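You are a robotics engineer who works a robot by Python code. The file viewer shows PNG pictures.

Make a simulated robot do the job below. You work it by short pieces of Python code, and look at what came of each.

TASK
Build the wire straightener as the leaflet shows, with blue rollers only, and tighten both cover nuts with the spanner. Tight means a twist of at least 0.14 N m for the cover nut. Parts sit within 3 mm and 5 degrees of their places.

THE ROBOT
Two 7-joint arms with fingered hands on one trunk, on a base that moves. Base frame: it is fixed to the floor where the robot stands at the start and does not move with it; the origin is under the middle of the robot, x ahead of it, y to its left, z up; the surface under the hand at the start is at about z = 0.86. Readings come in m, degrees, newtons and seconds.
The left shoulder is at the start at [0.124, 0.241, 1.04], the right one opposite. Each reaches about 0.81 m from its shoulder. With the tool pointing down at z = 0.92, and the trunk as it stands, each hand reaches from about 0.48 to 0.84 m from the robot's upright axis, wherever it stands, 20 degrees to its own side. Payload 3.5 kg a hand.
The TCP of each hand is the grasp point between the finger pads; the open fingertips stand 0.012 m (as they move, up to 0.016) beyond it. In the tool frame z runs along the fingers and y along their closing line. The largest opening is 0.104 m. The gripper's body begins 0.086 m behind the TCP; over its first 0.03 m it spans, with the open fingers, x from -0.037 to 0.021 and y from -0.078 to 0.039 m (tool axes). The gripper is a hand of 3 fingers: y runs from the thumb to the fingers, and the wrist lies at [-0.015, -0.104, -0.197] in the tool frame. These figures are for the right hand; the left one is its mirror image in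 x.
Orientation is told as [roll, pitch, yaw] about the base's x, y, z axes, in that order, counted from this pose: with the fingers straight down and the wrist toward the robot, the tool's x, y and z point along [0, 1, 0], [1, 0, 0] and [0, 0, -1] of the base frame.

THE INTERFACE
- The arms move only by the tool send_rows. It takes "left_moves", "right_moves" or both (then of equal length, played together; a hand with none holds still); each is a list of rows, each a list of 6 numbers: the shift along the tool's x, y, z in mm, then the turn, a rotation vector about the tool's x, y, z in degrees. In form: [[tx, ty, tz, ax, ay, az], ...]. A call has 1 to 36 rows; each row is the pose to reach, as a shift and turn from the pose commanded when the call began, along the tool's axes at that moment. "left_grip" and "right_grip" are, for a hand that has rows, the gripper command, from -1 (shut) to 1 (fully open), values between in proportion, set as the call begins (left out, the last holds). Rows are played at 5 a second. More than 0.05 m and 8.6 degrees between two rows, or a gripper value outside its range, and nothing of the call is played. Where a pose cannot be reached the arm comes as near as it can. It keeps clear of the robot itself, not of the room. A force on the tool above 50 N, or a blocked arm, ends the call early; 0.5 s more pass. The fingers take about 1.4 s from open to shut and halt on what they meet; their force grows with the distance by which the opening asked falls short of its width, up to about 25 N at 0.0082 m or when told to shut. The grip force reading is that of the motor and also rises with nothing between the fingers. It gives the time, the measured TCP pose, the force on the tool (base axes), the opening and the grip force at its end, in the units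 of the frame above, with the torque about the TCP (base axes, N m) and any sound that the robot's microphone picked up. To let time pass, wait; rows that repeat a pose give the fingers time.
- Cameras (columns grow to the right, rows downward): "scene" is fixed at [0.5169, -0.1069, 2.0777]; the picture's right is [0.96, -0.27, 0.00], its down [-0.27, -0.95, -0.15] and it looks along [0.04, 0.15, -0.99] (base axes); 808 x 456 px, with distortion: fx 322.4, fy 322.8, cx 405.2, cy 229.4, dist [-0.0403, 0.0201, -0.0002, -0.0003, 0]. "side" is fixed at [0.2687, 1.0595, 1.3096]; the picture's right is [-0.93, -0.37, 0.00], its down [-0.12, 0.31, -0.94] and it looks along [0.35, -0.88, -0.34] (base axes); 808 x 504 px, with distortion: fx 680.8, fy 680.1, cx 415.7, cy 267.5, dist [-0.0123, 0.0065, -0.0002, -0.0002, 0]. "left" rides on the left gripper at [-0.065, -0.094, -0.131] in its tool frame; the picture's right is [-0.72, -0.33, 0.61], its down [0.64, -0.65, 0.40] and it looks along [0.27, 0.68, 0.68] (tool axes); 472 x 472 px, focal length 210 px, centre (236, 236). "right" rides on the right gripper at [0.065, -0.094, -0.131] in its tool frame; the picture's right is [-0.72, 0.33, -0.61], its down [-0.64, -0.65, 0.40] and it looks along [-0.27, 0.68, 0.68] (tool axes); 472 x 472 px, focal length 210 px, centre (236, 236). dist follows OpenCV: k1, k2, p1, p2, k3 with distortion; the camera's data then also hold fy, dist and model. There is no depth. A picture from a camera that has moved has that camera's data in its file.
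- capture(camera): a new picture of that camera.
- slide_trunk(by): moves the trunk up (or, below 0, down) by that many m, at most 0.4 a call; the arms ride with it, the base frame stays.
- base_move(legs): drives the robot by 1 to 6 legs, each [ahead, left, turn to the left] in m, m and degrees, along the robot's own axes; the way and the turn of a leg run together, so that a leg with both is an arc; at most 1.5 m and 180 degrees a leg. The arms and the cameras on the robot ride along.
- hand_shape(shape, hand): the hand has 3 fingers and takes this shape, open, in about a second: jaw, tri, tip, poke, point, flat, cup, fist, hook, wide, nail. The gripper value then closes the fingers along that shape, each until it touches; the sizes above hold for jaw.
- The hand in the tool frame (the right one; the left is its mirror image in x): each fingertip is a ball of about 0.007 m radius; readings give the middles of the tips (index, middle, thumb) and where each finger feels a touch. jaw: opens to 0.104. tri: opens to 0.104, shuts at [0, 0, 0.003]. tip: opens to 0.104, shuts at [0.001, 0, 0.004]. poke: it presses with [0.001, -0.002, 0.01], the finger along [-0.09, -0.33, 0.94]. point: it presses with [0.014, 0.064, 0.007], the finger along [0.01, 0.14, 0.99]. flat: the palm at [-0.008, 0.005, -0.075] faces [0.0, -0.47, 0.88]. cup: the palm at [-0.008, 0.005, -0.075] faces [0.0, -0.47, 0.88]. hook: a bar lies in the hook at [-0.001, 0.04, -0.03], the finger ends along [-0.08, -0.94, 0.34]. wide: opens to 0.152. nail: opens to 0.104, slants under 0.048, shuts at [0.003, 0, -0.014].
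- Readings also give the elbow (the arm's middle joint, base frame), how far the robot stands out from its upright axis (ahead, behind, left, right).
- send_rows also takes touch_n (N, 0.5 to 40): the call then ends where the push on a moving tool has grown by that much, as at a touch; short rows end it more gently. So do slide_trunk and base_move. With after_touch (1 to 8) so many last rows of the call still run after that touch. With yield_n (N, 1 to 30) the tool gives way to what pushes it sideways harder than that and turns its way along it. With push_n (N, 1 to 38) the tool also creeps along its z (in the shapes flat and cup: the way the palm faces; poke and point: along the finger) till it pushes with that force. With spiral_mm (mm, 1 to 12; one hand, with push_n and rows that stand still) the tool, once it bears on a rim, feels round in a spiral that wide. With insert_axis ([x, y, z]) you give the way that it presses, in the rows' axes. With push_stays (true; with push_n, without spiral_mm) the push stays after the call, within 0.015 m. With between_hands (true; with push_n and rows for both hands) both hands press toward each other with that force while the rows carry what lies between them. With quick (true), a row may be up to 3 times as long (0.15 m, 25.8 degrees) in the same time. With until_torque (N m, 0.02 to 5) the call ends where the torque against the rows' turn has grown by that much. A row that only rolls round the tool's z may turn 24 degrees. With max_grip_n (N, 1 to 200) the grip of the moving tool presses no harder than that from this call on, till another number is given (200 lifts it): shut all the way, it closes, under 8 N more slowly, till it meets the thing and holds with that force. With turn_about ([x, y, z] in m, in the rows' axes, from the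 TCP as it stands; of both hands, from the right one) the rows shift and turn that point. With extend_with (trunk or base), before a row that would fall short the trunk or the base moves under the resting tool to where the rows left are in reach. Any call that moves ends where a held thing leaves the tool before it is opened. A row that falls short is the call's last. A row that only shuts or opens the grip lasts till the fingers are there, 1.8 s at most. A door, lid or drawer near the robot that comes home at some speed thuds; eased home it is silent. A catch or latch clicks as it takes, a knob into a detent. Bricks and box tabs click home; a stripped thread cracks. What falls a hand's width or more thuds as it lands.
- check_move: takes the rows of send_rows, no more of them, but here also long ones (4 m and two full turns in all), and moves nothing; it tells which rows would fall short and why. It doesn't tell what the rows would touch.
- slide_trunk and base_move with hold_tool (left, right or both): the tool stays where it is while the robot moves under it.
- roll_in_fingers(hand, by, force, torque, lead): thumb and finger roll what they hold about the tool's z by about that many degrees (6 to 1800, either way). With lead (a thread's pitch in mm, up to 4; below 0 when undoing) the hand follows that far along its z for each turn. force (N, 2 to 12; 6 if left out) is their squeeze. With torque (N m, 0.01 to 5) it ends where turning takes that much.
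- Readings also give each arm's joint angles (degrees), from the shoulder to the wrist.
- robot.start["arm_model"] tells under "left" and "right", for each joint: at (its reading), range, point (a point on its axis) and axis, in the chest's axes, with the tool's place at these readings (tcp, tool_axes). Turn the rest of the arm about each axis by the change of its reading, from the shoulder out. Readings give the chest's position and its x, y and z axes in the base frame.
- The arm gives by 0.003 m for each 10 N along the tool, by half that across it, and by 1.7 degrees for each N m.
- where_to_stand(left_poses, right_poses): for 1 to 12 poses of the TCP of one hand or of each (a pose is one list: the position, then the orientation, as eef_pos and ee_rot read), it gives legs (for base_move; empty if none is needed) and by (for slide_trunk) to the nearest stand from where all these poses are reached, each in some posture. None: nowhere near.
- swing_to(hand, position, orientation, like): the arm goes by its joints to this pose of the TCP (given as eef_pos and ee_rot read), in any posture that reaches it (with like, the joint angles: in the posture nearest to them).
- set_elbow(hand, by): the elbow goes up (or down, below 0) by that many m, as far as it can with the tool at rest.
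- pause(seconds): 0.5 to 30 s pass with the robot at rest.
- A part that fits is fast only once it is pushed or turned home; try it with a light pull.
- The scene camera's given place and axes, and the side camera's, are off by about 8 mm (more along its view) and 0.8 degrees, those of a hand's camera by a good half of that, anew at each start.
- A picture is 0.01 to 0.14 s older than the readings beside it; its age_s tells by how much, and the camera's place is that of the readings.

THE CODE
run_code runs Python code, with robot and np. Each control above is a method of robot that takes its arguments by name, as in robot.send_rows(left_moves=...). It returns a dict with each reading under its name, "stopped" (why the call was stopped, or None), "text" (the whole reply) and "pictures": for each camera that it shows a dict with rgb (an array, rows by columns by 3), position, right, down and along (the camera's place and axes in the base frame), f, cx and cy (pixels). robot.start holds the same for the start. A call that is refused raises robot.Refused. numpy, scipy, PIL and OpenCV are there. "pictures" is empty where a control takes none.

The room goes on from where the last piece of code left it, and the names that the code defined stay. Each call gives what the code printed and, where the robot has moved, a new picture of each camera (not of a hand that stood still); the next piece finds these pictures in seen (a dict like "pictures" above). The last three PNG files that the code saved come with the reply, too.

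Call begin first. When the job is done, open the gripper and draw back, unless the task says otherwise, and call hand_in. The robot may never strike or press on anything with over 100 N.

Request:
begin()

```text
The code runs in /workdir/runs/start0.
time: 0.0
left_eef_pos: [0.4165, 0.3787, 1.1397]
left_ee_rot: [0.0, 0.0, 0.1]
left_ft_force: [0.2, -0.2, -0.1]
left_wrist_torque: [0.03, -0.01, 0.0]
left_width: 0.1038
left_gripper_force: 0.0
left_shape: jaw
left_fingertips: [[-0.0059, 0.0579, 0.0029], [0.0112, 0.059, 0.0043], [0.0004, -0.0595, 0.0016]]
left_joint angles: [137.9, 73.2, -58.2, 108.7, 97.1, -115.2, 36.7]
left_elbow: [0.2104, 0.5199, 1.1072]
right_eef_pos: [0.5608, -0.0462, 1.2156]
right_ee_rot: [0.0, 0.1, 0.0]
right_ft_force: [0.4, -0.8, -0.7]
right_wrist_torque: [0.01, 0.02, -0.01]
right_width: 0.1038
right_gripper_force: 0.0
right_shape: jaw
right_fingertips: [[0.0057, 0.0581, 0.0024], [-0.0114, 0.0583, 0.0045], [0.0, -0.0585, 0.0022]]
right_joint angles: [138.7, 4.3, -56.7, 60.4, 67.5, -115.2, 49.4]
right_elbow: [0.3724, -0.2409, 1.2124]
trunk travel left (down, up): [-0.14, 0.614]
robot x, y, heading: [-0.0028, 0.0039, 0.2]
stands out: [0.637, 0.24, 0.592, 0.317]
chest position: [0.1048, 0.0002, 1.0453]
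chest axes: [[0.9569, 0.0, -0.2904], [0.0, 1.0, 0.0], [0.2904, 0.0, 0.9569]]
at 0 s; pictures: scene, right, left, side
```

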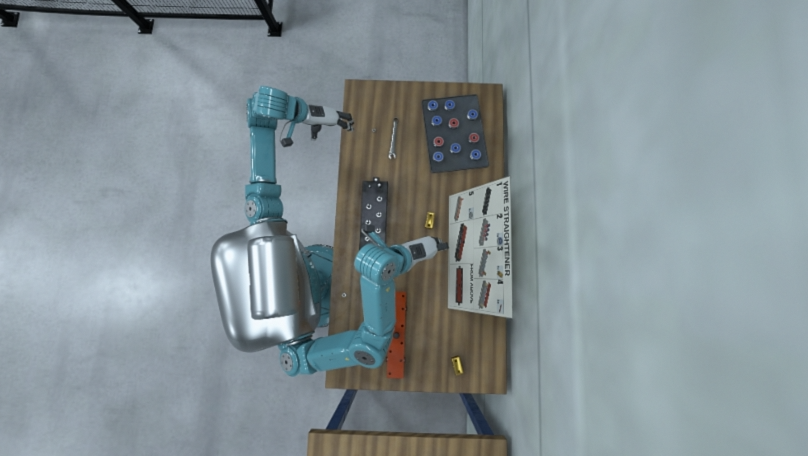

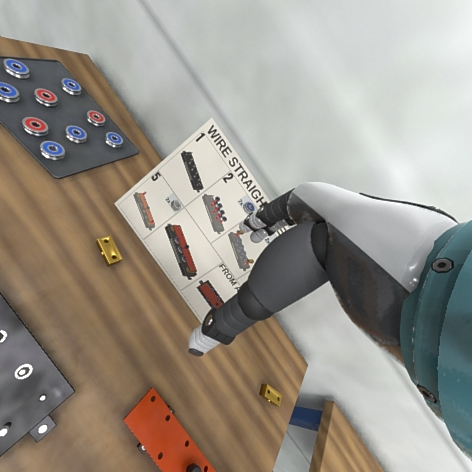

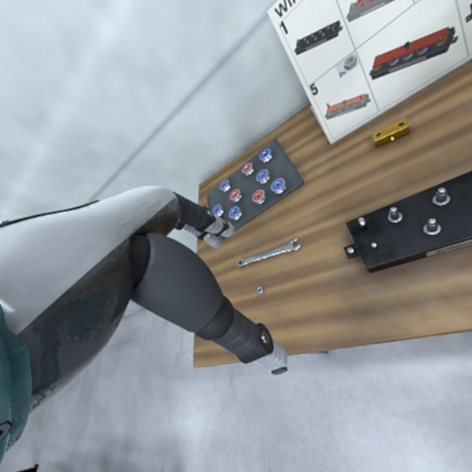

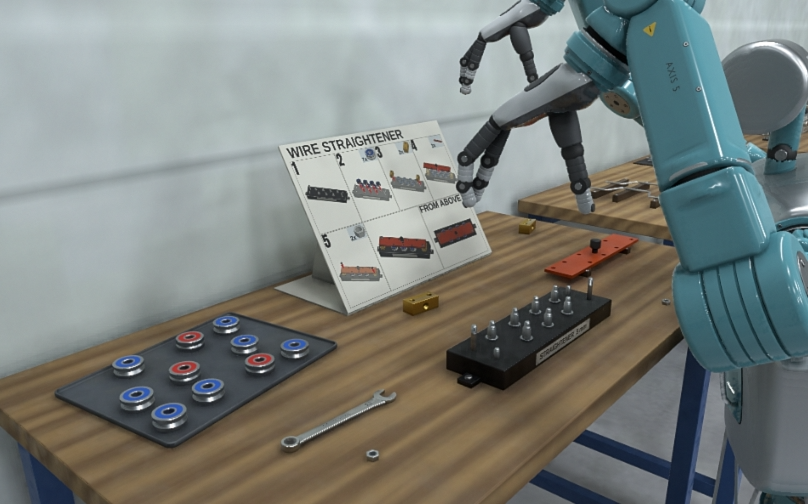

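```python
import numpy as np, cv2
from PIL import Image
print(robot.start.keys())
P=robot.start['pictures']
for k,v in P.items():
    print(k,{a:(b if a!='rgb' else b.shape) for a,b in v.items()})
def crop(img,x0,y0,x1,y1,s,name):
    im=Image.fromarray(img).crop((x0,y0,x1,y1)).resize((int((x1-x0)*s),int((y1-y0)*s)),Image.LANCZOS); im.save(name)
crop(P['side']['rgb'],270,110,500,320,5,'a.png')
crop(P['scene']['rgb'],310,60,530,400,4,'b.png')
crop(P['side']['rgb'],390,200,700,410,4,'c.png')
print(robot.start['arm_model'])
```

```text
dict_keys(['stopped', 'text', 'time', 'left_eef_pos', 'left_ee_rot', 'left_ft_force', 'left_wrist_torque', 'left_width', 'left_gripper_force', 'left_shape', 'left_fingertips', 'left_joint angles', 'left_elbow', 'right_eef_pos', 'right_ee_rot', 'right_ft_force', 'right_wrist_torque', 'right_width', 'right_gripper_force', 'right_shape', 'right_fingertips', 'right_joint angles', 'right_elbow', 'trunk travel left (down, up)', 'robot x, y, heading', 'stands out', 'chest position', 'chest axes', 'pictures', 'arm_model'])
scene {'position': array([ 0.5169, -0.1069,  2.0777]), 'right': array([ 0.9619, -0.2734,  0.    ]), 'down': array([-0.2703, -0.9509, -0.151 ]), 'along': array([ 0.0413,  0.1453, -0.9885]), 'f': 322.4, 'cx': 405.2, 'cy': 229.4, 'fy': 322.8, 'dist': array([-0.0403,  0.0201, -0.0002, -0.0003,  0.    ]), 'model': 'radial', 'age_s': 0.12, 'rgb': (456, 808, 3)}
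right {'position': array([0.4681, 0.0185, 1.3446]), 'right': array([ 0.3263, -0.7182,  0.6146]), 'down': array([-0.6525, -0.6416, -0.4033]), 'along': array([ 0.6839, -0.2695, -0.678 ]), 'f': 209.7, 'cx': 236.0, 'cy': 236.0, 'age_s': 0.105, 'rgb': (472, 472, 3)}
left {'position': array([0.3236, 0.3154, 1.2723]), 'right': array([-0.326 , -0.7196, -0.6131]), 'down': array([-0.6525,  0.6405, -0.4049]), 'along': array([ 0.6841,  0.2681, -0.6784]), 'f': 209.7, 'cx': 236.0, 'cy': 236.0, 'age_s': 0.12, 'rgb': (472, 472, 3)}
side {'position': array([0.2687, 1.0595, 1.3096]), 'right': array([-0.9289, -0.3704,  0.    ]), 'down': array([-0.1241,  0.3112, -0.9422]), 'along': array([ 0.349 , -0.8752, -0.3351]), 'f': 680.8, 'cx': 415.7, 'cy': 267.5, 'fy': 680.1, 'dist': array([-0.0123,  0.0065, -0.0002, -0.0002,  0.    ]), 'model': 'radial', 'age_s': 0.12, 'rgb': (504, 808, 3)}
{'left': {'at': [137.9, 73.19, -58.24, 108.74, 97.14, -115.17, 36.68], 'range': [[-66.0, 170.0], [-23.0, 147.0], [-147.0, 147.0], [2.0, 144.0], [-164.0, 164.0], [-115.0, 115.0], [-172.0, 172.0]], 'point': [[0.02, 0.1735, 0.0], [0.02, 0.2405, 0.0], [0.0376, 0.3271, 0.0194], [0.083, 0.5222, 0.0922], [0.0972, 0.4978, 0.1815], [0.1132, 0.3955, 0.3399], [0.1576, 0.3955, 0.3075]], 'axis': [[0.0, -1.0, 0.0], [-0.7419, 0.0, 0.6705], [-0.1939, -0.9573, -0.2146], [0.9687, -0.1523, -0.1962], [-0.0846, 0.5405, -0.8371], [-0.3521, -0.8021, -0.4823], [-0.8076, 0.0, 0.5897]], 'slides': [False, False, False, False, False, False, False], 'tcp': [0.2704, 0.3804, 0.1815], 'tool_axes': [[-0.0001, 1.0, -0.0002], [0.957, 0.0001, 0.2902], [0.2902, -0.0001, -0.957]]}, 'right': {'at': [138.65, 4.34, -56.74, 60.38, 67.52, -115.16, 49.41], 'range': [[-66.0, 170.0], [-23.0, 147.0], [-147.0, 147.0], [2.0, 144.0], [-164.0, 164.0], [-115.0, 115.0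], [-172.0, 172.0]], 'point': [[0.02, -0.1735, 0.0], [0.02, -0.2405, 0.0], [0.0796, -0.2474, 0.0677], [0.208, -0.2394, 0.2375], [0.2301, -0.1919, 0.3151], [0.2309, -0.0618, 0.4526], [0.2753, -0.0618, 0.4202]], 'axis': [[0.0, -1.0, 0.0], [0.7507, 0.0, -0.6606], [0.6587, -0.0757, 0.7486], [-0.6552, -0.5469, 0.5212], [0.004, 0.6874, 0.7263], [0.4475, -0.6507, 0.6134], [0.8077, -0.0003, -0.5896]], 'slides': [False, False, False, False, False, False, False], 'tcp': [0.3881, -0.0467, 0.2942], 'tool_axes': [[0.0004, 1.0, 0.0], [0.957, -0.0004, 0.2902], [0.2902, -0.0002, -0.957]]}}
at 0 s; pictures: a.png, b.png, c.png
```

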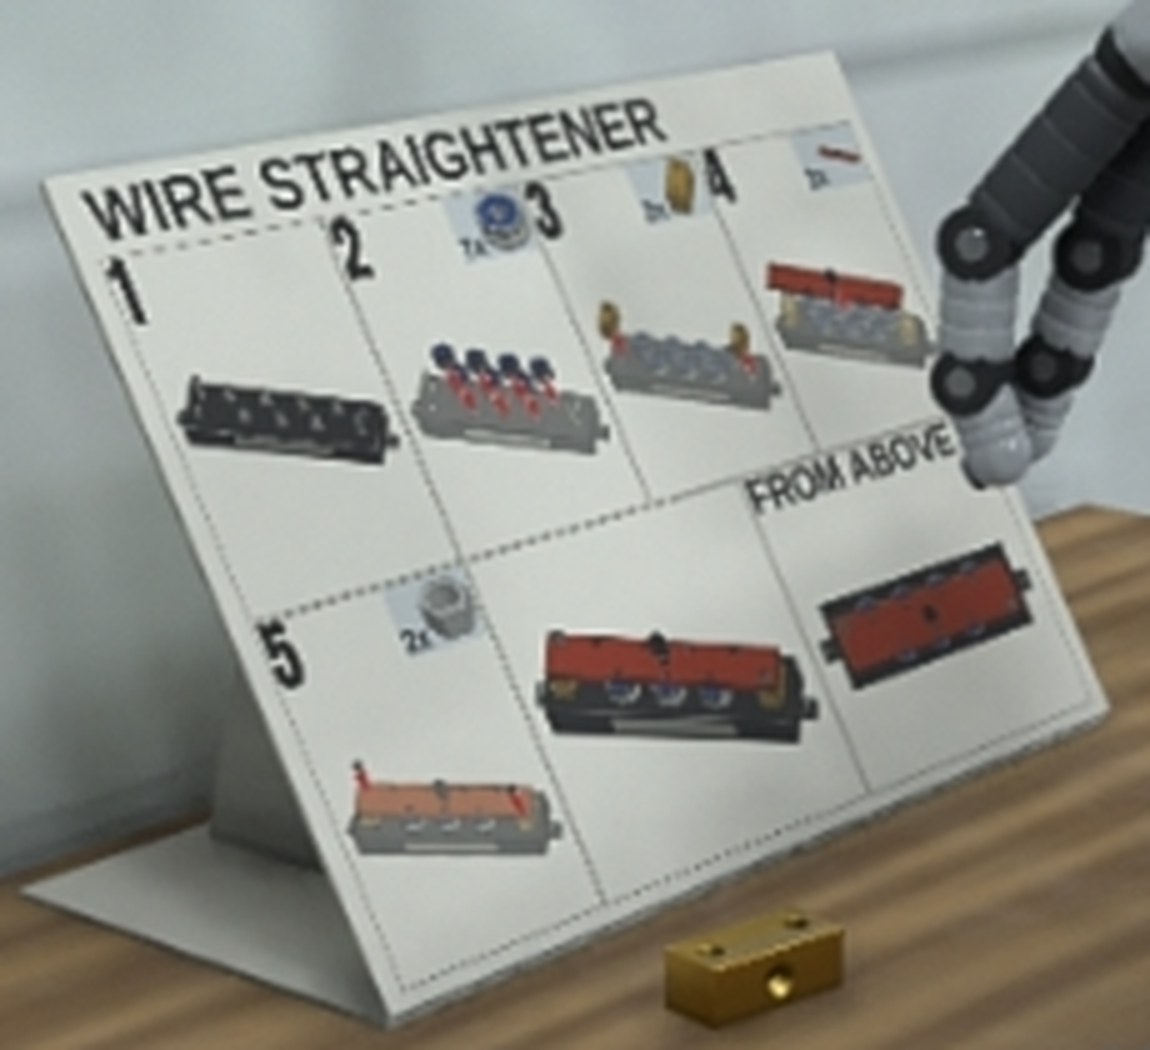

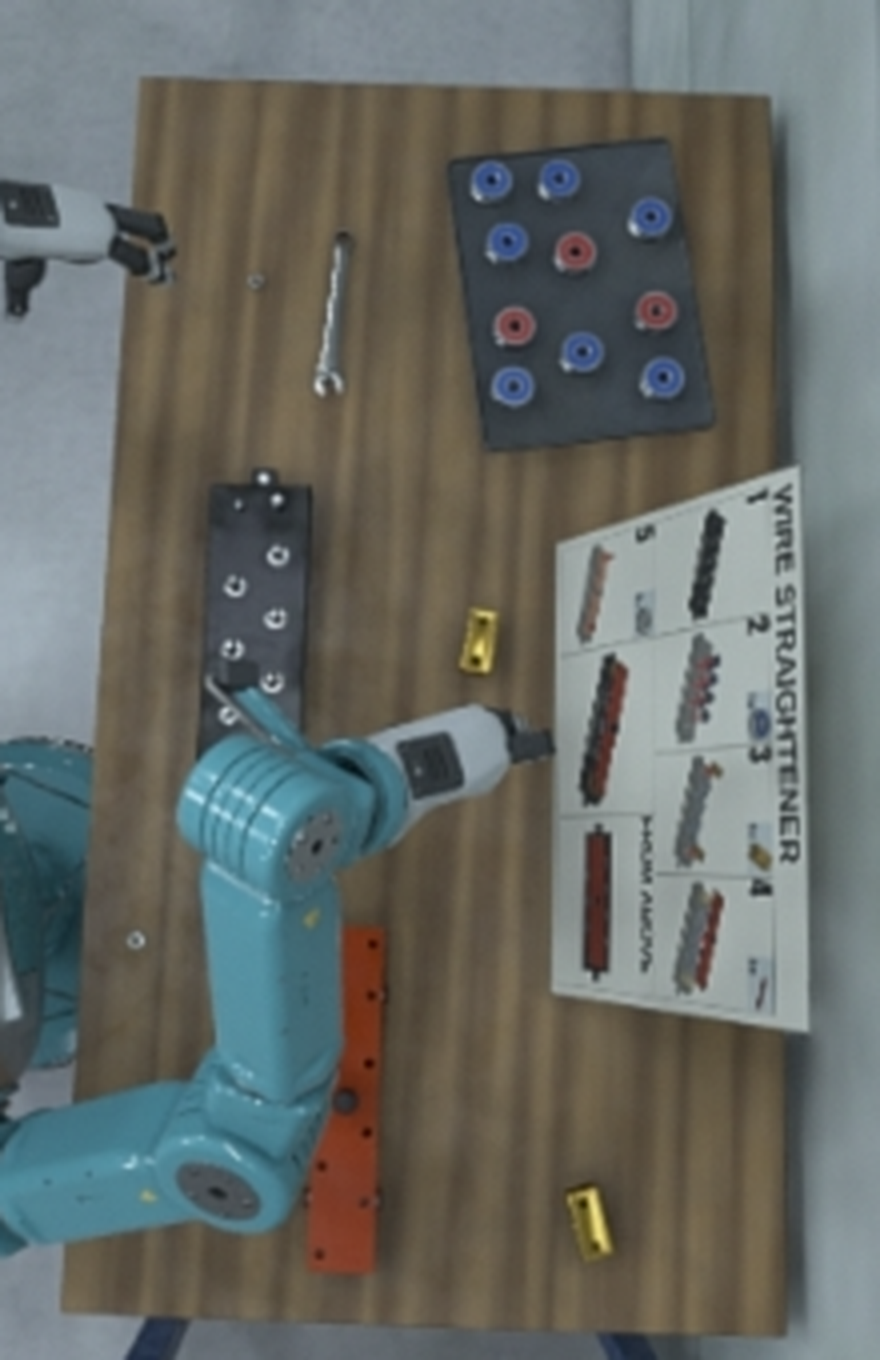

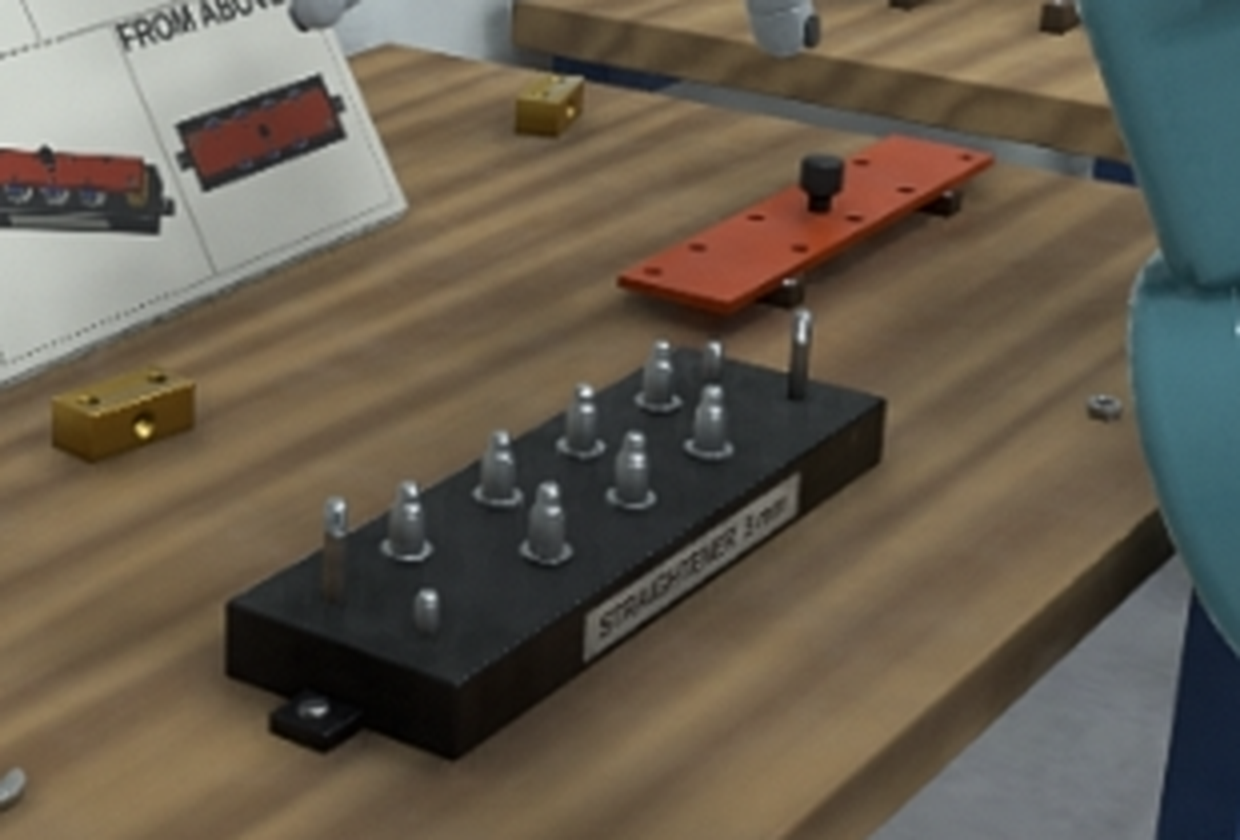

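```python
lib = r'''
import numpy as np, cv2
from PIL import Image, ImageDraw
from scipy.spatial.transform import Rotation as Rot
np.set_printoptions(precision=4, suppress=True, linewidth=160)
R0=np.array([[0,1,0],[1,0,0],[0,0,-1.]]).T
def Rof(rpy): return Rot.from_euler('xyz',rpy,degrees=True).as_matrix()@R0
def rpyof(R): return Rot.from_matrix(R@R0.T).as_euler('xyz',degrees=True)
def camK(c):
    return np.array([[c['f'],0,c['cx']],[0,c.get('fy',c['f']),c['cy']],[0,0,1.]]), np.array(c.get('dist',np.zeros(5)),float)
def camR(c): return np.array([c['right'],c['down'],c['along']],float)
def ray(c,uv):
    K,d=camK(c); n=cv2.undistortPoints(np.array([[uv]],float),K,d)[0,0]
    v=camR(c).T@np.array([n[0],n[1],1]); return np.array(c['position'],float),v/np.linalg.norm(v)
def onz(c,uv,z):
    o,v=ray(c,uv); return o+v*(z-o[2])/v[2]
def proj(c,p):
    p=np.atleast_2d(np.array(p,float)); K,d=camK(c)
    q=(p-np.array(c['position']))@camR(c).T
    uv,_=cv2.projectPoints(q,np.zeros(3),np.zeros(3),K,d); return uv[:,0,:].squeeze()
def tri(obs):
    A=np.zeros((3,3));b=np.zeros(3)
    for c,uv in obs:
        o,v=ray(c,uv); M=np.eye(3)-np.outer(v,v); A+=M; b+=M@o
    p=np.linalg.solve(A,b); return p,[np.round(proj(c,p)-np.array(uv),1) for c,uv in obs]
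def crop(img,x0,y0,x1,y1,s,name,grid=0,pts=None):
    if isinstance(img,dict): img=img['rgb']
    x0,y0,x1,y1=[int(round(a)) for a in (x0,y0,x1,y1)]
    im=Image.fromarray(img).crop((x0,y0,x1,y1)).resize((int((x1-x0)*s),int((y1-y0)*s)),Image.BICUBIC)
    d=ImageDraw.Draw(im)
    if grid:
        for x in range((x0//grid+1)*grid,x1,grid):
            X=(x-x0+.5)*s; d.line([(X,0),(X,8)],fill=(255,255,0)); d.text((X+2,8),str(x),fill=(255,255,0))
        for y in range((y0//grid+1)*grid,y1,grid):
            Y=(y-y0+.5)*s; d.line([(0,Y),(8,Y)],fill=(255,255,0)); d.text((10,Y-5),str(y),fill=(255,255,0))
    if pts is not None:
        for u,v in np.atleast_2d(pts):
            X=(u-x0+.5)*s;Y=(v-y0+.5)*s; d.ellipse([X-1.5,Y-1.5,X+1.5,Y+1.5],fill=(0,255,0))
    if name: im.save(name)
    return im
'''
open('lib.py','w').write(lib); exec(lib)
S,D=P['scene'],P['side']
def sc(x,y): return (310+x/4-.5,60+y/4-.5)
def sd(x,y): return (390+x/4-.5,200+y/4-.5)
print('nutR',tri([(S,sc(136,940)),(D,sd(1104,404))]))
print('nutL',tri([(S,sc(255,281)),(D,(372,453))]))
print('knob',tri([(S,sc(345,1102)),(D,sd(822,160))]))
print('guide1',tri([(S,sc(481,641)),(D,sd(124,388))]))
print('guide2',tri([(S,sc(590,1222)),(D,sd(551,86))]))
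print('base c1',tri([(S,sc(210,485)),(D,sd(456,688))]))
print('base c2',tri([(S,sc(312,487)),(D,sd(227,604))]))
print('stud',tri([(S,sc(277,499)),(D,sd(336,500))]))
print('roller',tri([(S,sc(513,386)),(D,(294,344))]))
print('roller',tri([(S,sc(490,180)),(D,(168,410))]))
print('roller',tri([(S,sc(650,217)),(D,(128,361))]))
print('roller',tri([(S,sc(663,377)),(D,(226,320))]))
for n,u in dict(tl=(140,77),tr=(770,97),br=(785,1335),bl=(62,1310),leaf1=(558,545),leaf2=(554,992),sp1=(343,240),sp2=(328,385)).items(): print(n,onz(S,sc(*u),0.86))
print('leaf top',tri([(S,sc(800,466)),(D,(278,146))]),tri([(S,sc(809,1031)),(D,(437,120))]))
```

```text
nutR (array([ 0.2757, -0.1009,  0.8647]), [array([-1.4,  0.5]), array([-3.3,  0.2])])
nutL (array([0.551 , 0.4907, 0.8698]), [array([-0.8,  0.6]), array([-3.5, -0.6])])
knob (array([ 0.4246, -0.2878,  0.9037]), [array([-1.7,  0.8]), array([-3.4,  0.1])])
guide1 (array([0.6592, 0.0765, 0.8832]), [array([-1.5,  1. ]), array([-4. , -0.7])])
guide2 (array([ 0.6019, -0.4513,  0.882 ]), [array([-2.2,  1.2]), array([-4. , -0.2])])
base c1 (array([0.456 , 0.2928, 0.8896]), [array([-0.7,  0.4]), array([-2.5, -0.2])])
base c2 (array([0.547 , 0.2632, 0.8897]), [array([-1.2,  0.8]), array([-4. , -0.6])])
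stud (array([0.5125, 0.2493, 0.9284]), [array([-1.1,  0.6]), array([-3.5, -0.4])])
roller (array([0.7619, 0.3089, 0.8824]), [array([-1.2,  1.1]), array([-4.3, -1.2])])
roller (array([0.8031, 0.5212, 0.8849]), [array([-0.9,  1.1]), array([-4.6, -1.4])])
roller (array([0.9439, 0.4391, 0.8838]), [array([-1.2,  1.5]), array([-5.4, -1.9])])
roller (array([0.9041, 0.2764, 0.8838]), [array([-1.4,  1.4]), array([-4.8, -1.6])])
tl [0.4982 0.749  0.86  ]
tr [1.1212 0.5496 0.86  ]
br [ 0.7524 -0.5979  0.86  ]
bl [ 0.1345 -0.3993  0.86  ]
leaf1 [0.7677 0.1527 0.86  ]
leaf2 [ 0.6402 -0.2517  0.86  ]
sp1 [0.652  0.5155 0.86  ]
sp2 [0.5962 0.3709 0.86  ]
leaf top (array([0.9036, 0.1009, 1.1256]), [array([-1.9,  1.9]), array([-4.6, -1.9])]) (array([ 0.7732, -0.3005,  1.1249]), [array([-2.9,  1.8]), array([-4.6, -0.9])])
at 0 s; pictures: none, as the robot has not moved
```

```python
lib2=r'''
TH=np.radians(-17.6)
U=np.array([np.cos(TH),np.sin(TH),0]);V=np.array([-np.sin(TH),np.cos(TH),0]);Z=np.array([0,0,1.])
def W(u,v,z): return u*U+v*V+z*Z
def T(p): return np.array([np.dot(p,U),np.dot(p,V),p[2]])
def Rt(yaw=0,roll=0,pitch=0):
    # orientation counted in the table's axes
    return Rot.from_euler('z',TH).as_matrix()@Rof([roll,pitch,yaw])
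def pose(h,r=None):
    r=r or ST['r']; return np.array(r[h+'_eef_pos'],float),Rof(r[h+'_ee_rot'])
def note(r):
    if h_ok(r): ST['r']=r
    return r
def h_ok(r): return 'left_eef_pos' in r
def show(h,r=None):
    r=r or ST['r']; p,R=pose(h,r)
    print(h,'t=%.1f'%r['time'],'T',T(p),'rpy',np.round(np.array(r[h+'_ee_rot'])-[0,0,np.degrees(TH)],1),'F',np.round(T(np.array(r[h+'_ft_force'])),1),'M',np.round(T(np.array(r[h+'_wrist_torque'])),2),'w',r[h+'_width'],'gf',r[h+'_gripper_force'],'q',r[h+'_joint angles'],'STOP:' if r['stopped'] else '',r['stopped'] or '')
def mkrows(p0,R0_,p1,R1,step=0.03,astep=7,n=None):
    d=R0_.T@(p1-p0); rv=Rot.from_matrix(R0_.T@R1).as_rotvec(degrees=True)
    if n is None: n=max(1,int(np.ceil(max(np.linalg.norm(d)/step,np.linalg.norm(rv)/astep))))
    return [list(np.r_[d*1000*(i+1)/n,rv*(i+1)/n]) for i in range(n)]
def send(h,rows,grip=None,**kw):
    a={h+'_moves':[[float(x) for x in r] for r in rows]}
    if grip is not None: a[h+'_grip']=float(grip)
    return note(robot.send_rows(**a,**kw))
def goto(h,p,R=None,step=0.03,astep=7,grip=None,hold=0,quiet=False,**kw):
    while True:
        p0,Rc=pose(h); R1=Rc if R is None else R
        rows=mkrows(p0,Rc,np.array(p,float),R1,step,astep)
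        more=len(rows)+hold>36
        rows=rows[:36] if more and len(rows)>36 else (rows if more else rows+[rows[-1]]*hold)
        r=send(h,rows,grip,**kw)
        if r['stopped'] or not more: break
        hold=0
    if not quiet: show(h)
    return r
def rel(h,d,step=0.03,grip=None,hold=0,quiet=False,**kw):
    # shift in table axes
    p0,Rc=pose(h); rows=mkrows(p0,Rc,p0+W(*d),Rc,step); rows+= [rows[-1]]*hold
    r=send(h,rows,grip,**kw)
    if not quiet: show(h)
    return r
def chk(h,p,R):
    p0,Rc=pose(h); rows=mkrows(p0,Rc,np.array(p,float),R,0.05,8)
    if len(rows)>36: rows=mkrows(p0,Rc,np.array(p,float),R,n=36)
    return robot.check_move(**{h+'_moves':[[float(x) for x in r] for r in rows]})['text']
def cap(c):
    r=robot.capture(camera=c); return r['pictures'][c]
'''
open('lib2.py','w').write(lib2); exec(lib2)
ST={'r':robot.start}
show('left');show('right')
def PP(u,v,z,yaw=0): return list(map(float,np.r_[W(u,v,z),rpyof(Rt(yaw))]))
r=robot.where_to_stand(left_poses=[PP(0.39,0.38,0.91),PP(0.39,0.15,0.91),PP(0.39,0.38,1.0),PP(0.39,0.15,1.0),PP(0.79,0.53,0.87),PP(0.77,0.70,0.87),PP(0.61,0.74,0.87),PP(0.77,0.70,0.97)])
print(r['text'])
r=robot.where_to_stand(left_poses=[PP(0.39,0.38,0.91),PP(0.39,0.15,0.91),PP(0.39,0.38,1.0),PP(0.39,0.15,1.0)],right_poses=[PP(0.39,0.38,0.91),PP(0.39,0.15,0.91),PP(0.39,0.38,1.0),PP(0.39,0.15,1.0)])
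print(r['text'])
for p in [[0.2757,-0.1009,0.8647],[0.551,0.4907,0.8698],[0.4246,-0.2878,0.9037],[0.6592,0.0765,0.8832],[0.6019,-0.4513,0.882],[0.456,0.2928,0.8896],[0.547,0.2632,0.8897],[0.5125,0.2493,0.9284],[0.7619,0.3089,0.8824],[0.8031,0.5212,0.8849],[0.9439,0.4391,0.8838],[0.9041,0.2764,0.8838],[0.9036,0.1009,1.1256],[0.7732,-0.3005,1.1249],[0.7677,0.1527,0.86],[0.6402,-0.2517,0.86]]: print(T(np.array(p)))
```

```text
left t=0.0 T [0.2825 0.4869 1.1397] rpy [ 0.   0.  17.7] F [ 0.3 -0.1 -0.1] M [ 0.03 -0.    0.  ] w 0.1038 gf 0.0 q [137.9, 73.2, -58.2, 108.7, 97.1, -115.2, 36.7]  
right t=0.0 T [0.5485 0.1255 1.2156] rpy [ 0.   0.1 17.6] F [ 0.6 -0.6 -0.7] M [ 0.    0.02 -0.01] w 0.1038 gf 0.0 q [138.7, 4.3, -56.7, 60.4, 67.5, -115.2, 49.4]  
legs: [[0.225, 0.45, 0.0], [0.0, 0.0, -60.0]]
by: 0.2
legs: [[0.0, 0.15, 0.0]]
by: 0.0
[ 0.2933 -0.0128  0.8647]
[0.3768 0.6343 0.8698]
[ 0.4917 -0.1459  0.9037]
[0.6052 0.2722 0.8832]
[ 0.7102 -0.2482  0.882 ]
[0.3461 0.417  0.8896]
[0.4418 0.4163 0.8897]
[0.4131 0.3926 0.9284]
[0.6328 0.5248 0.8824]
[0.6079 0.7396 0.8849]
[0.7669 0.704  0.8838]
[0.7782 0.5368 0.8838]
[0.8308 0.3694 1.1256]
[ 0.8279 -0.0526  1.1249]
[0.6856 0.3777 0.86  ]
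[ 0.6863 -0.0463  0.86  ]
at 0 s; pictures: scene, side
```

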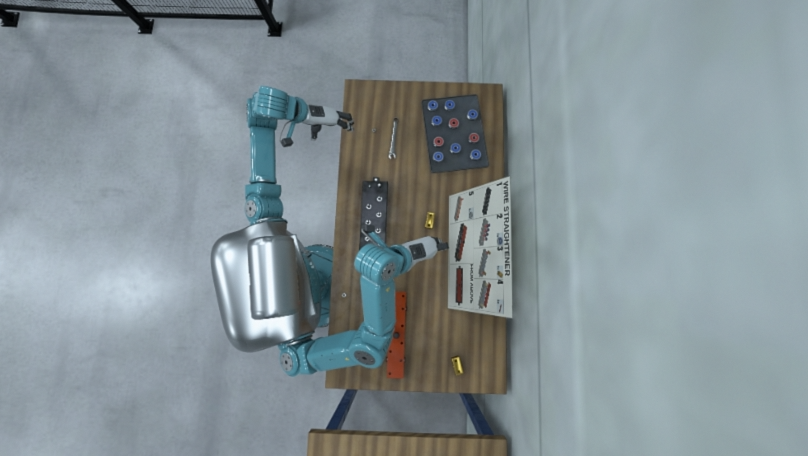

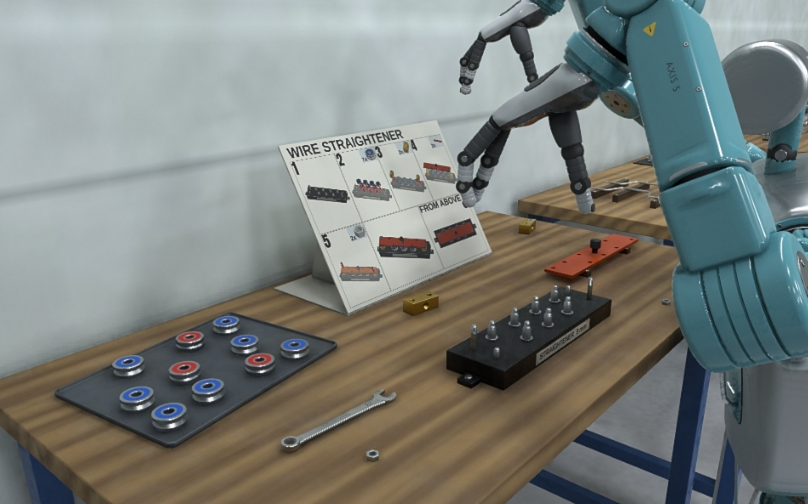

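```python
r=note(robot.slide_trunk(by=0.15)); print(r['text'])
r=note(robot.base_move(legs=[[-0.10,0.0,0],[0,0,-17.8],[0.0,0.25,0]])); print(r['text'])
print(T(np.r_[r['robot x, y, heading'][:2],0]))
```

```text
time: 2.3
left_eef_pos: [0.4163, 0.3795, 1.2897]
left_ee_rot: [-0.1, 0.2, -0.1]
left_ft_force: [-0.3, -0.2, 0.9]
left_wrist_torque: [0.0, 0.01, 0.02]
left_width: 0.1038
left_gripper_force: 0.1
left_shape: jaw
left_fingertips: [[-0.0059, 0.0579, 0.0029], [0.0112, 0.059, 0.0043], [0.0004, -0.0595, 0.0016]]
left_joint angles: [117.9, 65.7, -50.3, 100.9, 87.6, -115.1, 32.4]
left_elbow: [0.1992, 0.5069, 1.2566]
right_eef_pos: [0.5622, -0.0471, 1.3633]
right_ee_rot: [-0.1, 0.0, -0.1]
right_ft_force: [0.4, -0.8, -0.8]
right_wrist_torque: [-0.01, 0.04, 0.02]
right_width: 0.1038
right_gripper_force: 0.1
right_shape: jaw
right_fingertips: [[0.0057, 0.0581, 0.0024], [-0.0114, 0.0583, 0.0045], [0.0, -0.0585, 0.0022]]
right_joint angles: [126.5, -6.4, -40.7, 39.8, 42.8, -112.0, 32.6]
right_elbow: [0.3244, -0.1881, 1.3501]
trunk travel left (down, up): [-0.29, 0.464]
robot x, y, heading: [-0.0027, 0.0039, 0.2]
stands out: [0.638, 0.24, 0.578, 0.299]
chest position: [0.0502, 0.0004, 1.1928]
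chest axes: [[0.9904, 0.0, -0.1384], [0.0, 1.0, 0.0], [0.1384, 0.0, 0.9904]]
time: 6.4
left_eef_pos: [0.4904, 0.4718, 1.2908]
left_ee_rot: [-0.1, 0.0, -17.9]
left_ft_force: [-0.3, 0.3, 0.7]
left_wrist_torque: [0.0, 0.01, -0.01]
left_width: 0.1038
left_gripper_force: 0.1
left_shape: jaw
left_fingertips: [[-0.0059, 0.0579, 0.0029], [0.0112, 0.059, 0.0043], [0.0004, -0.0595, 0.0016]]
left_joint angles: [117.9, 65.7, -50.2, 100.9, 87.5, -115.0, 32.3]
left_elbow: [0.3245, 0.6612, 1.2548]
right_eef_pos: [0.4979, 0.0208, 1.3637]
right_ee_rot: [-0.1, 0.1, -17.9]
right_ft_force: [-0.7, -0.3, 0.5]
right_wrist_torque: [0.02, 0.03, 0.01]
right_width: 0.1038
right_gripper_force: 0.0
right_shape: jaw
right_fingertips: [[0.0057, 0.0581, 0.0024], [-0.0114, 0.0583, 0.0045], [0.0, -0.0585, 0.0022]]
right_joint angles: [126.8, -6.6, -40.7, 39.0, 42.9, -111.9, 32.2]
right_elbow: [0.2245, -0.0404, 1.3545]
trunk travel left (down, up): [-0.287, 0.467]
robot x, y, heading: [-0.0221, 0.2379, -17.6]
stands out: [0.638, 0.24, 0.578, 0.299]
chest position: [0.0253, 0.2234, 1.1928]
chest axes: [[0.9423, -0.305, -0.1378], [0.308, 0.9514, 0.0004], [0.131, -0.0428, 0.9905]]
[-0.093   0.2201  0.    ]
at 6 s; pictures: scene, right, left, side
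```

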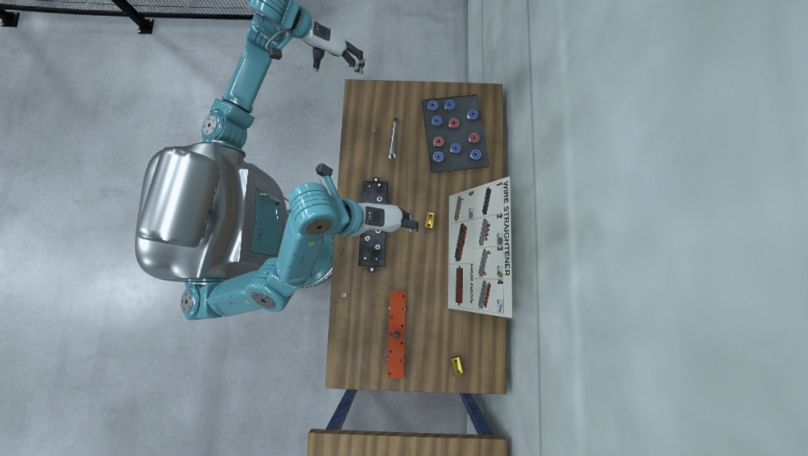

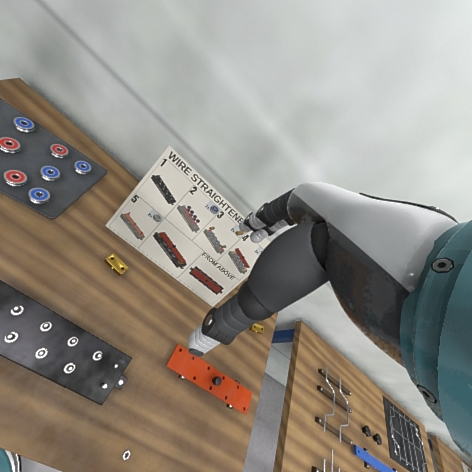

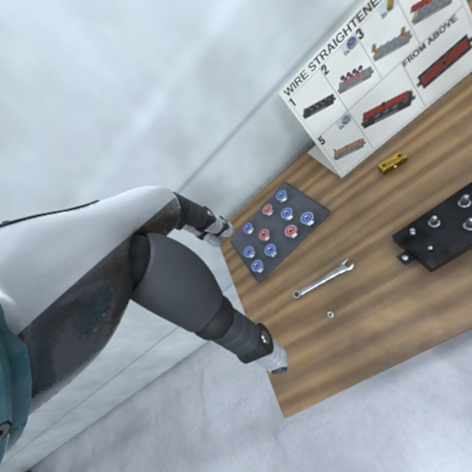

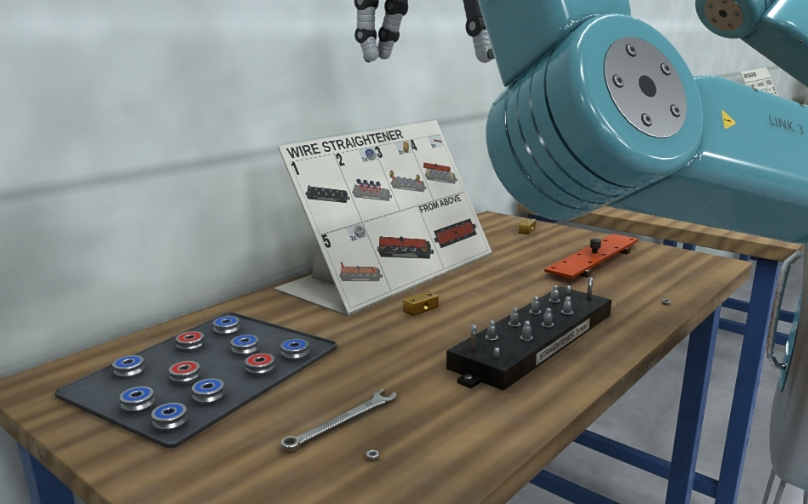

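```python
lib3=r'''
from scipy.optimize import least_squares
AM=robot.start['arm_model']
def fk_chest(h,q):
    m=AM[h]; Rr=np.eye(3); t=np.zeros(3); pts=[]
    for i in range(7):
        a=np.array(m['axis'][i]); a=a/np.linalg.norm(a); p=np.array(m['point'][i])
        pts.append(Rr@p+t)
        Ri=Rot.from_rotvec(a*np.radians(q[i]-m['at'][i])).as_matrix()
        t=Rr@(p-Ri@p)+t; Rr=Rr@Ri
    return Rr@np.array(m['tcp'])+t, Rr@np.array(m['tool_axes']).T, pts
def chest(r=None):
    r=r or ST['r']; return np.array(r['chest position']),np.array(r['chest axes']).T
def fk(h,q,ch=None):
    c,A=ch or chest(); p,R,pts=fk_chest(h,q); return c+A@p,A@R,[c+A@x for x in pts]
def ik(h,p,R,q0=None,ch=None,margin=3):
    rg=np.array(AM[h]['range']); lo=rg[:,0]+margin; hi=rg[:,1]-margin
    q0=np.clip(np.array(ST['r'][h+'_joint angles'] if q0 is None else q0,float),lo+.1,hi-.1)
    def f(q):
        pp,RR,_=fk(h,q,ch); return np.r_[(pp-p)*1000,Rot.from_matrix(RR@R.T).as_rotvec(degrees=True)*3,(q-q0)*0.003]
    s=least_squares(f,q0,bounds=(lo,hi),max_nfev=40)
    return s.x,np.linalg.norm(s.fun[:6])
'''
open('lib3.py','w').write(lib3); exec(lib3)
for h in ('left','right'):
    p,R,_=fk(h,ST['r'][h+'_joint angles']); print(p,pose(h)[0],rpyof(R))
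print(chk('right',W(0.62,0.12,1.05),Rt(0)))
print(chk('left',W(0.45,0.55,1.05),Rt(0)))
```

```text
[0.491  0.4725 1.2904] [0.4904 0.4718 1.2908] [ -0.0829   0.0563 -17.9467]
[0.4977 0.0212 1.3637] [0.4979 0.0208 1.3637] [ -0.1673   0.1268 -17.9513]
every row is in reach
right fingertips at the last pose, as now bent (base frame): [[0.684, -0.084, 1.048], [0.679, -0.101, 1.047], [0.57, -0.054, 1.049]]
every row is in reach
left fingertips at the last pose, as now bent (base frame): [[0.648, 0.366, 1.046], [0.655, 0.382, 1.045], [0.539, 0.408, 1.048]]
at 6 s; pictures: scene, side
```

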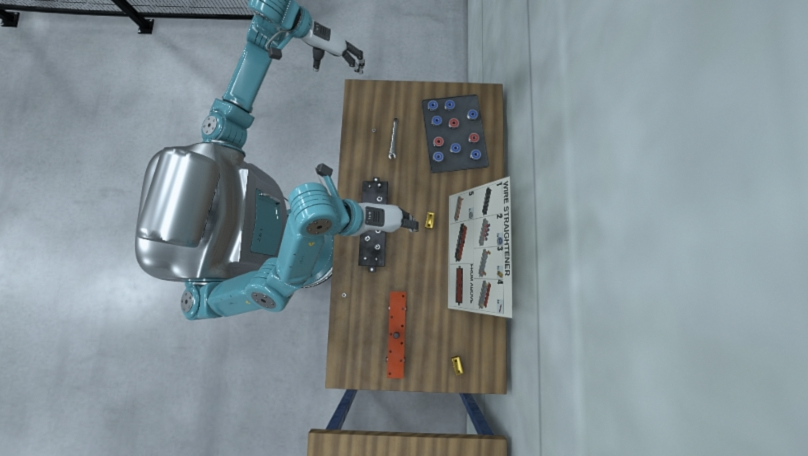

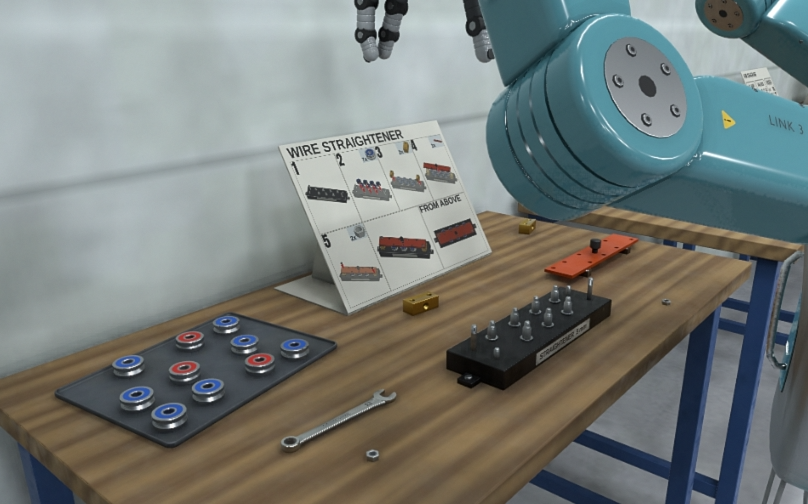

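```python
note(robot.hand_shape(shape='fist',hand='right'))
goto('right',W(0.60,0.02,1.10),Rt(0,0,-30),step=0.04)
goto('right',W(0.68,0.02,1.0),Rt(0,0,-30),step=0.02,touch_n=5)
c=cap('right')
# rectified view of the leaflet
LO=W(0.686,0.378,0.86); LX=-V; LY=W(0.143,0,0.265); LY/=np.linalg.norm(LY)
def rect(c,o,ex,ey,w,h,ppm,name=None):
    xs=(np.arange(int(w*ppm))+.5)/ppm; ys=h-(np.arange(int(h*ppm))+.5)/ppm
    X,Y=np.meshgrid(xs,ys); Pw=o+X[...,None]*ex+Y[...,None]*ey
    q=(Pw-np.array(c['position']))@camR(c).T
    x=q[...,0]/q[...,2]; y=q[...,1]/q[...,2]
    K,d=camK(c); r2=x*x+y*y; k=1+d[0]*r2+d[1]*r2*r2
    mx=(K[0,0]*x*k+K[0,2]).astype(np.float32); my=(K[1,1]*y*k+K[1,2]).astype(np.float32)
    mx[q[...,2]<=0]=-1e4
    im=cv2.remap(c['rgb'],mx,my,cv2.INTER_CUBIC)
    if name: Image.fromarray(im).save(name)
    return im
rect(c,LO-0.01*LX,LX,LY,0.45,0.31,3000,'a.png');
```

```text
right t=10.3 T [0.5988 0.017  1.1006] rpy [ -0.2 -30.1   0.1] F [-0.1  0.1 -0.2] M [ 0.02  0.03 -0.05] w 0.0001 gf 0.0 q [80.8, 37.7, -59.7, 94.8, 25.7, -65.8, 52.9]  
right t=15.9 T [0.6809 0.0194 0.9981] rpy [  0.2 -29.9  -0.2] F [-0.5  0.2  0.1] M [0.01 0.03 0.01] w 0.0001 gf 0.1 q [76.5, 24.5, -62.9, 63.6, 18.4, -43.4, 51.5]
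at 16 s; pictures: scene, right, side, a.png
```

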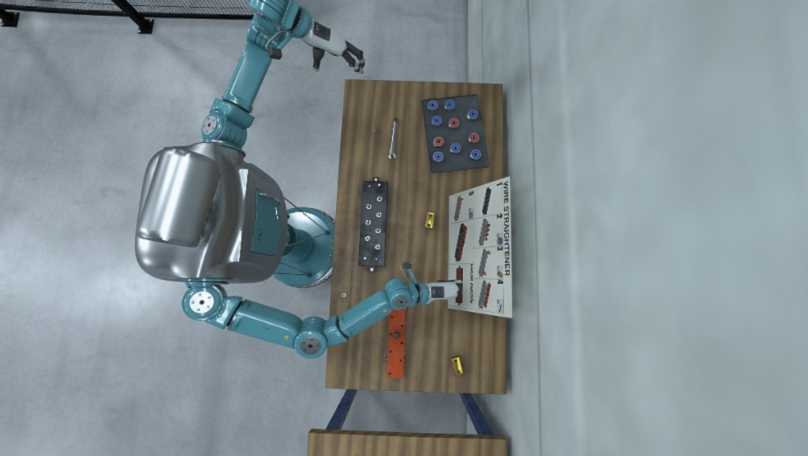

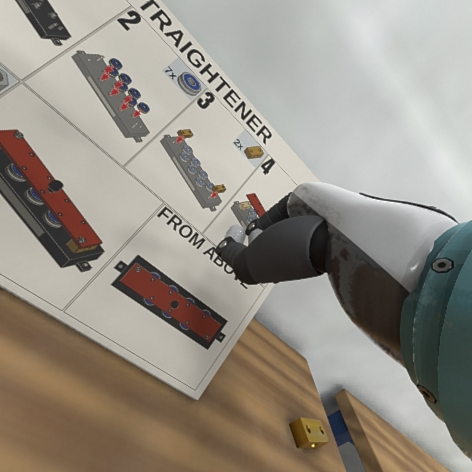

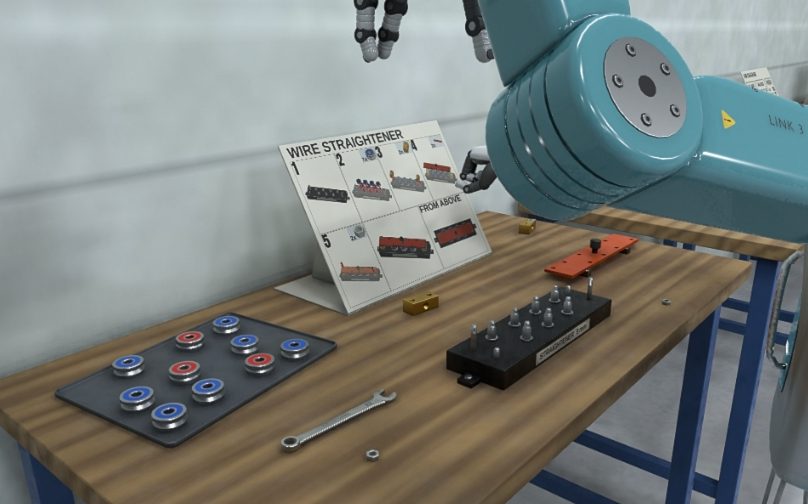

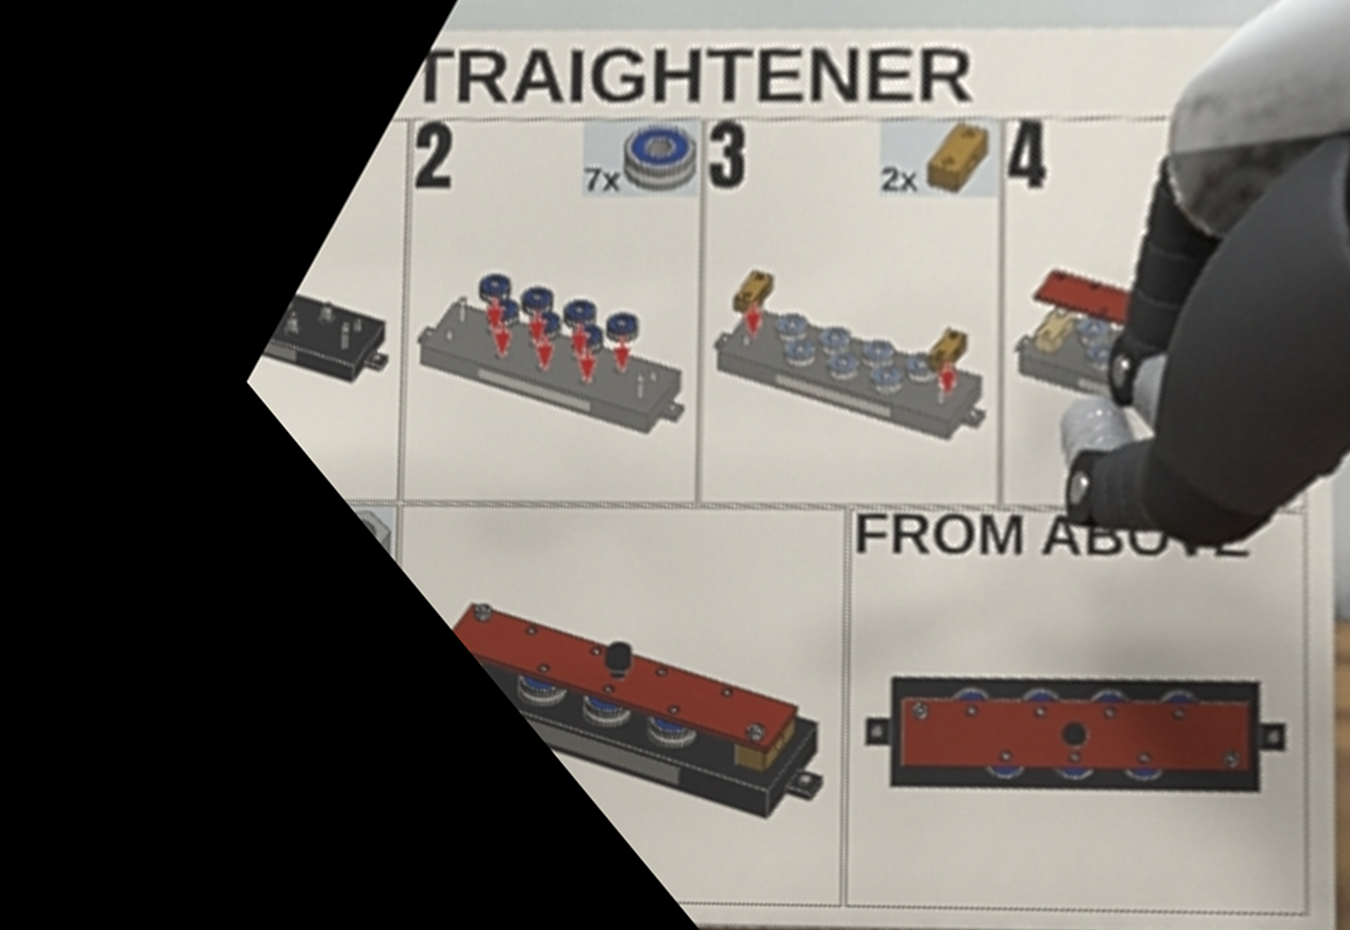

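```python
LF=[c]
goto('right',W(0.725,-0.03,1.05),Rt(0,0,-40),step=0.02,touch_n=5)
c=cap('right');LF.append(c)
rect(c,LO+0.21*LX+0.13*LY,LX,LY,0.22,0.14,6000,'a.png');
goto('right',W(0.66,0.10,0.96),Rt(0,0,-35),step=0.02,touch_n=5)
c=cap('right');LF.append(c)
rect(c,LO+0.10*LX+0.0*LY,LX,LY,0.22,0.14,6000,'b.png');
goto('right',W(0.67,0.22,0.99),Rt(0,0,-35),step=0.02,touch_n=5)
c=cap('right');LF.append(c)
rect(c,LO+0.0*LX+0.0*LY,LX,LY,0.24,0.28,4500,'c.png');
```

```text
right t=19.6 T [ 0.7244 -0.0267  1.0518] rpy [  0.2 -39.7  -0.1] F [-0.8  0.5  0.1] M [ 0.   -0.01 -0.01] w 0.0001 gf 0.0 q [80.2, 24.1, -60.3, 51.8, 16.4, -29.1, 48.5]  
right t=26.8 T [0.6616 0.0985 0.9596] rpy [ -0.1 -35.4   0.1] F [-0.5 -0.5  0.2] M [-0.   -0.03  0.01] w 0.0001 gf 0.0 q [67.0, 16.1, -59.8, 66.9, -4.8, -46.3, 64.1]  
right t=32.4 T [0.6696 0.2206 0.9879] rpy [ -0.2 -34.8   0.1] F [-0.1 -0.1 -0.3] M [ 0.   -0.01  0.01] w 0.0001 gf 0.1 q [76.1, -3.9, -65.1, 47.1, -6.4, -49.1, 69.0]
at 32 s; pictures: scene, right, side, a.png, b.png, c.png
```

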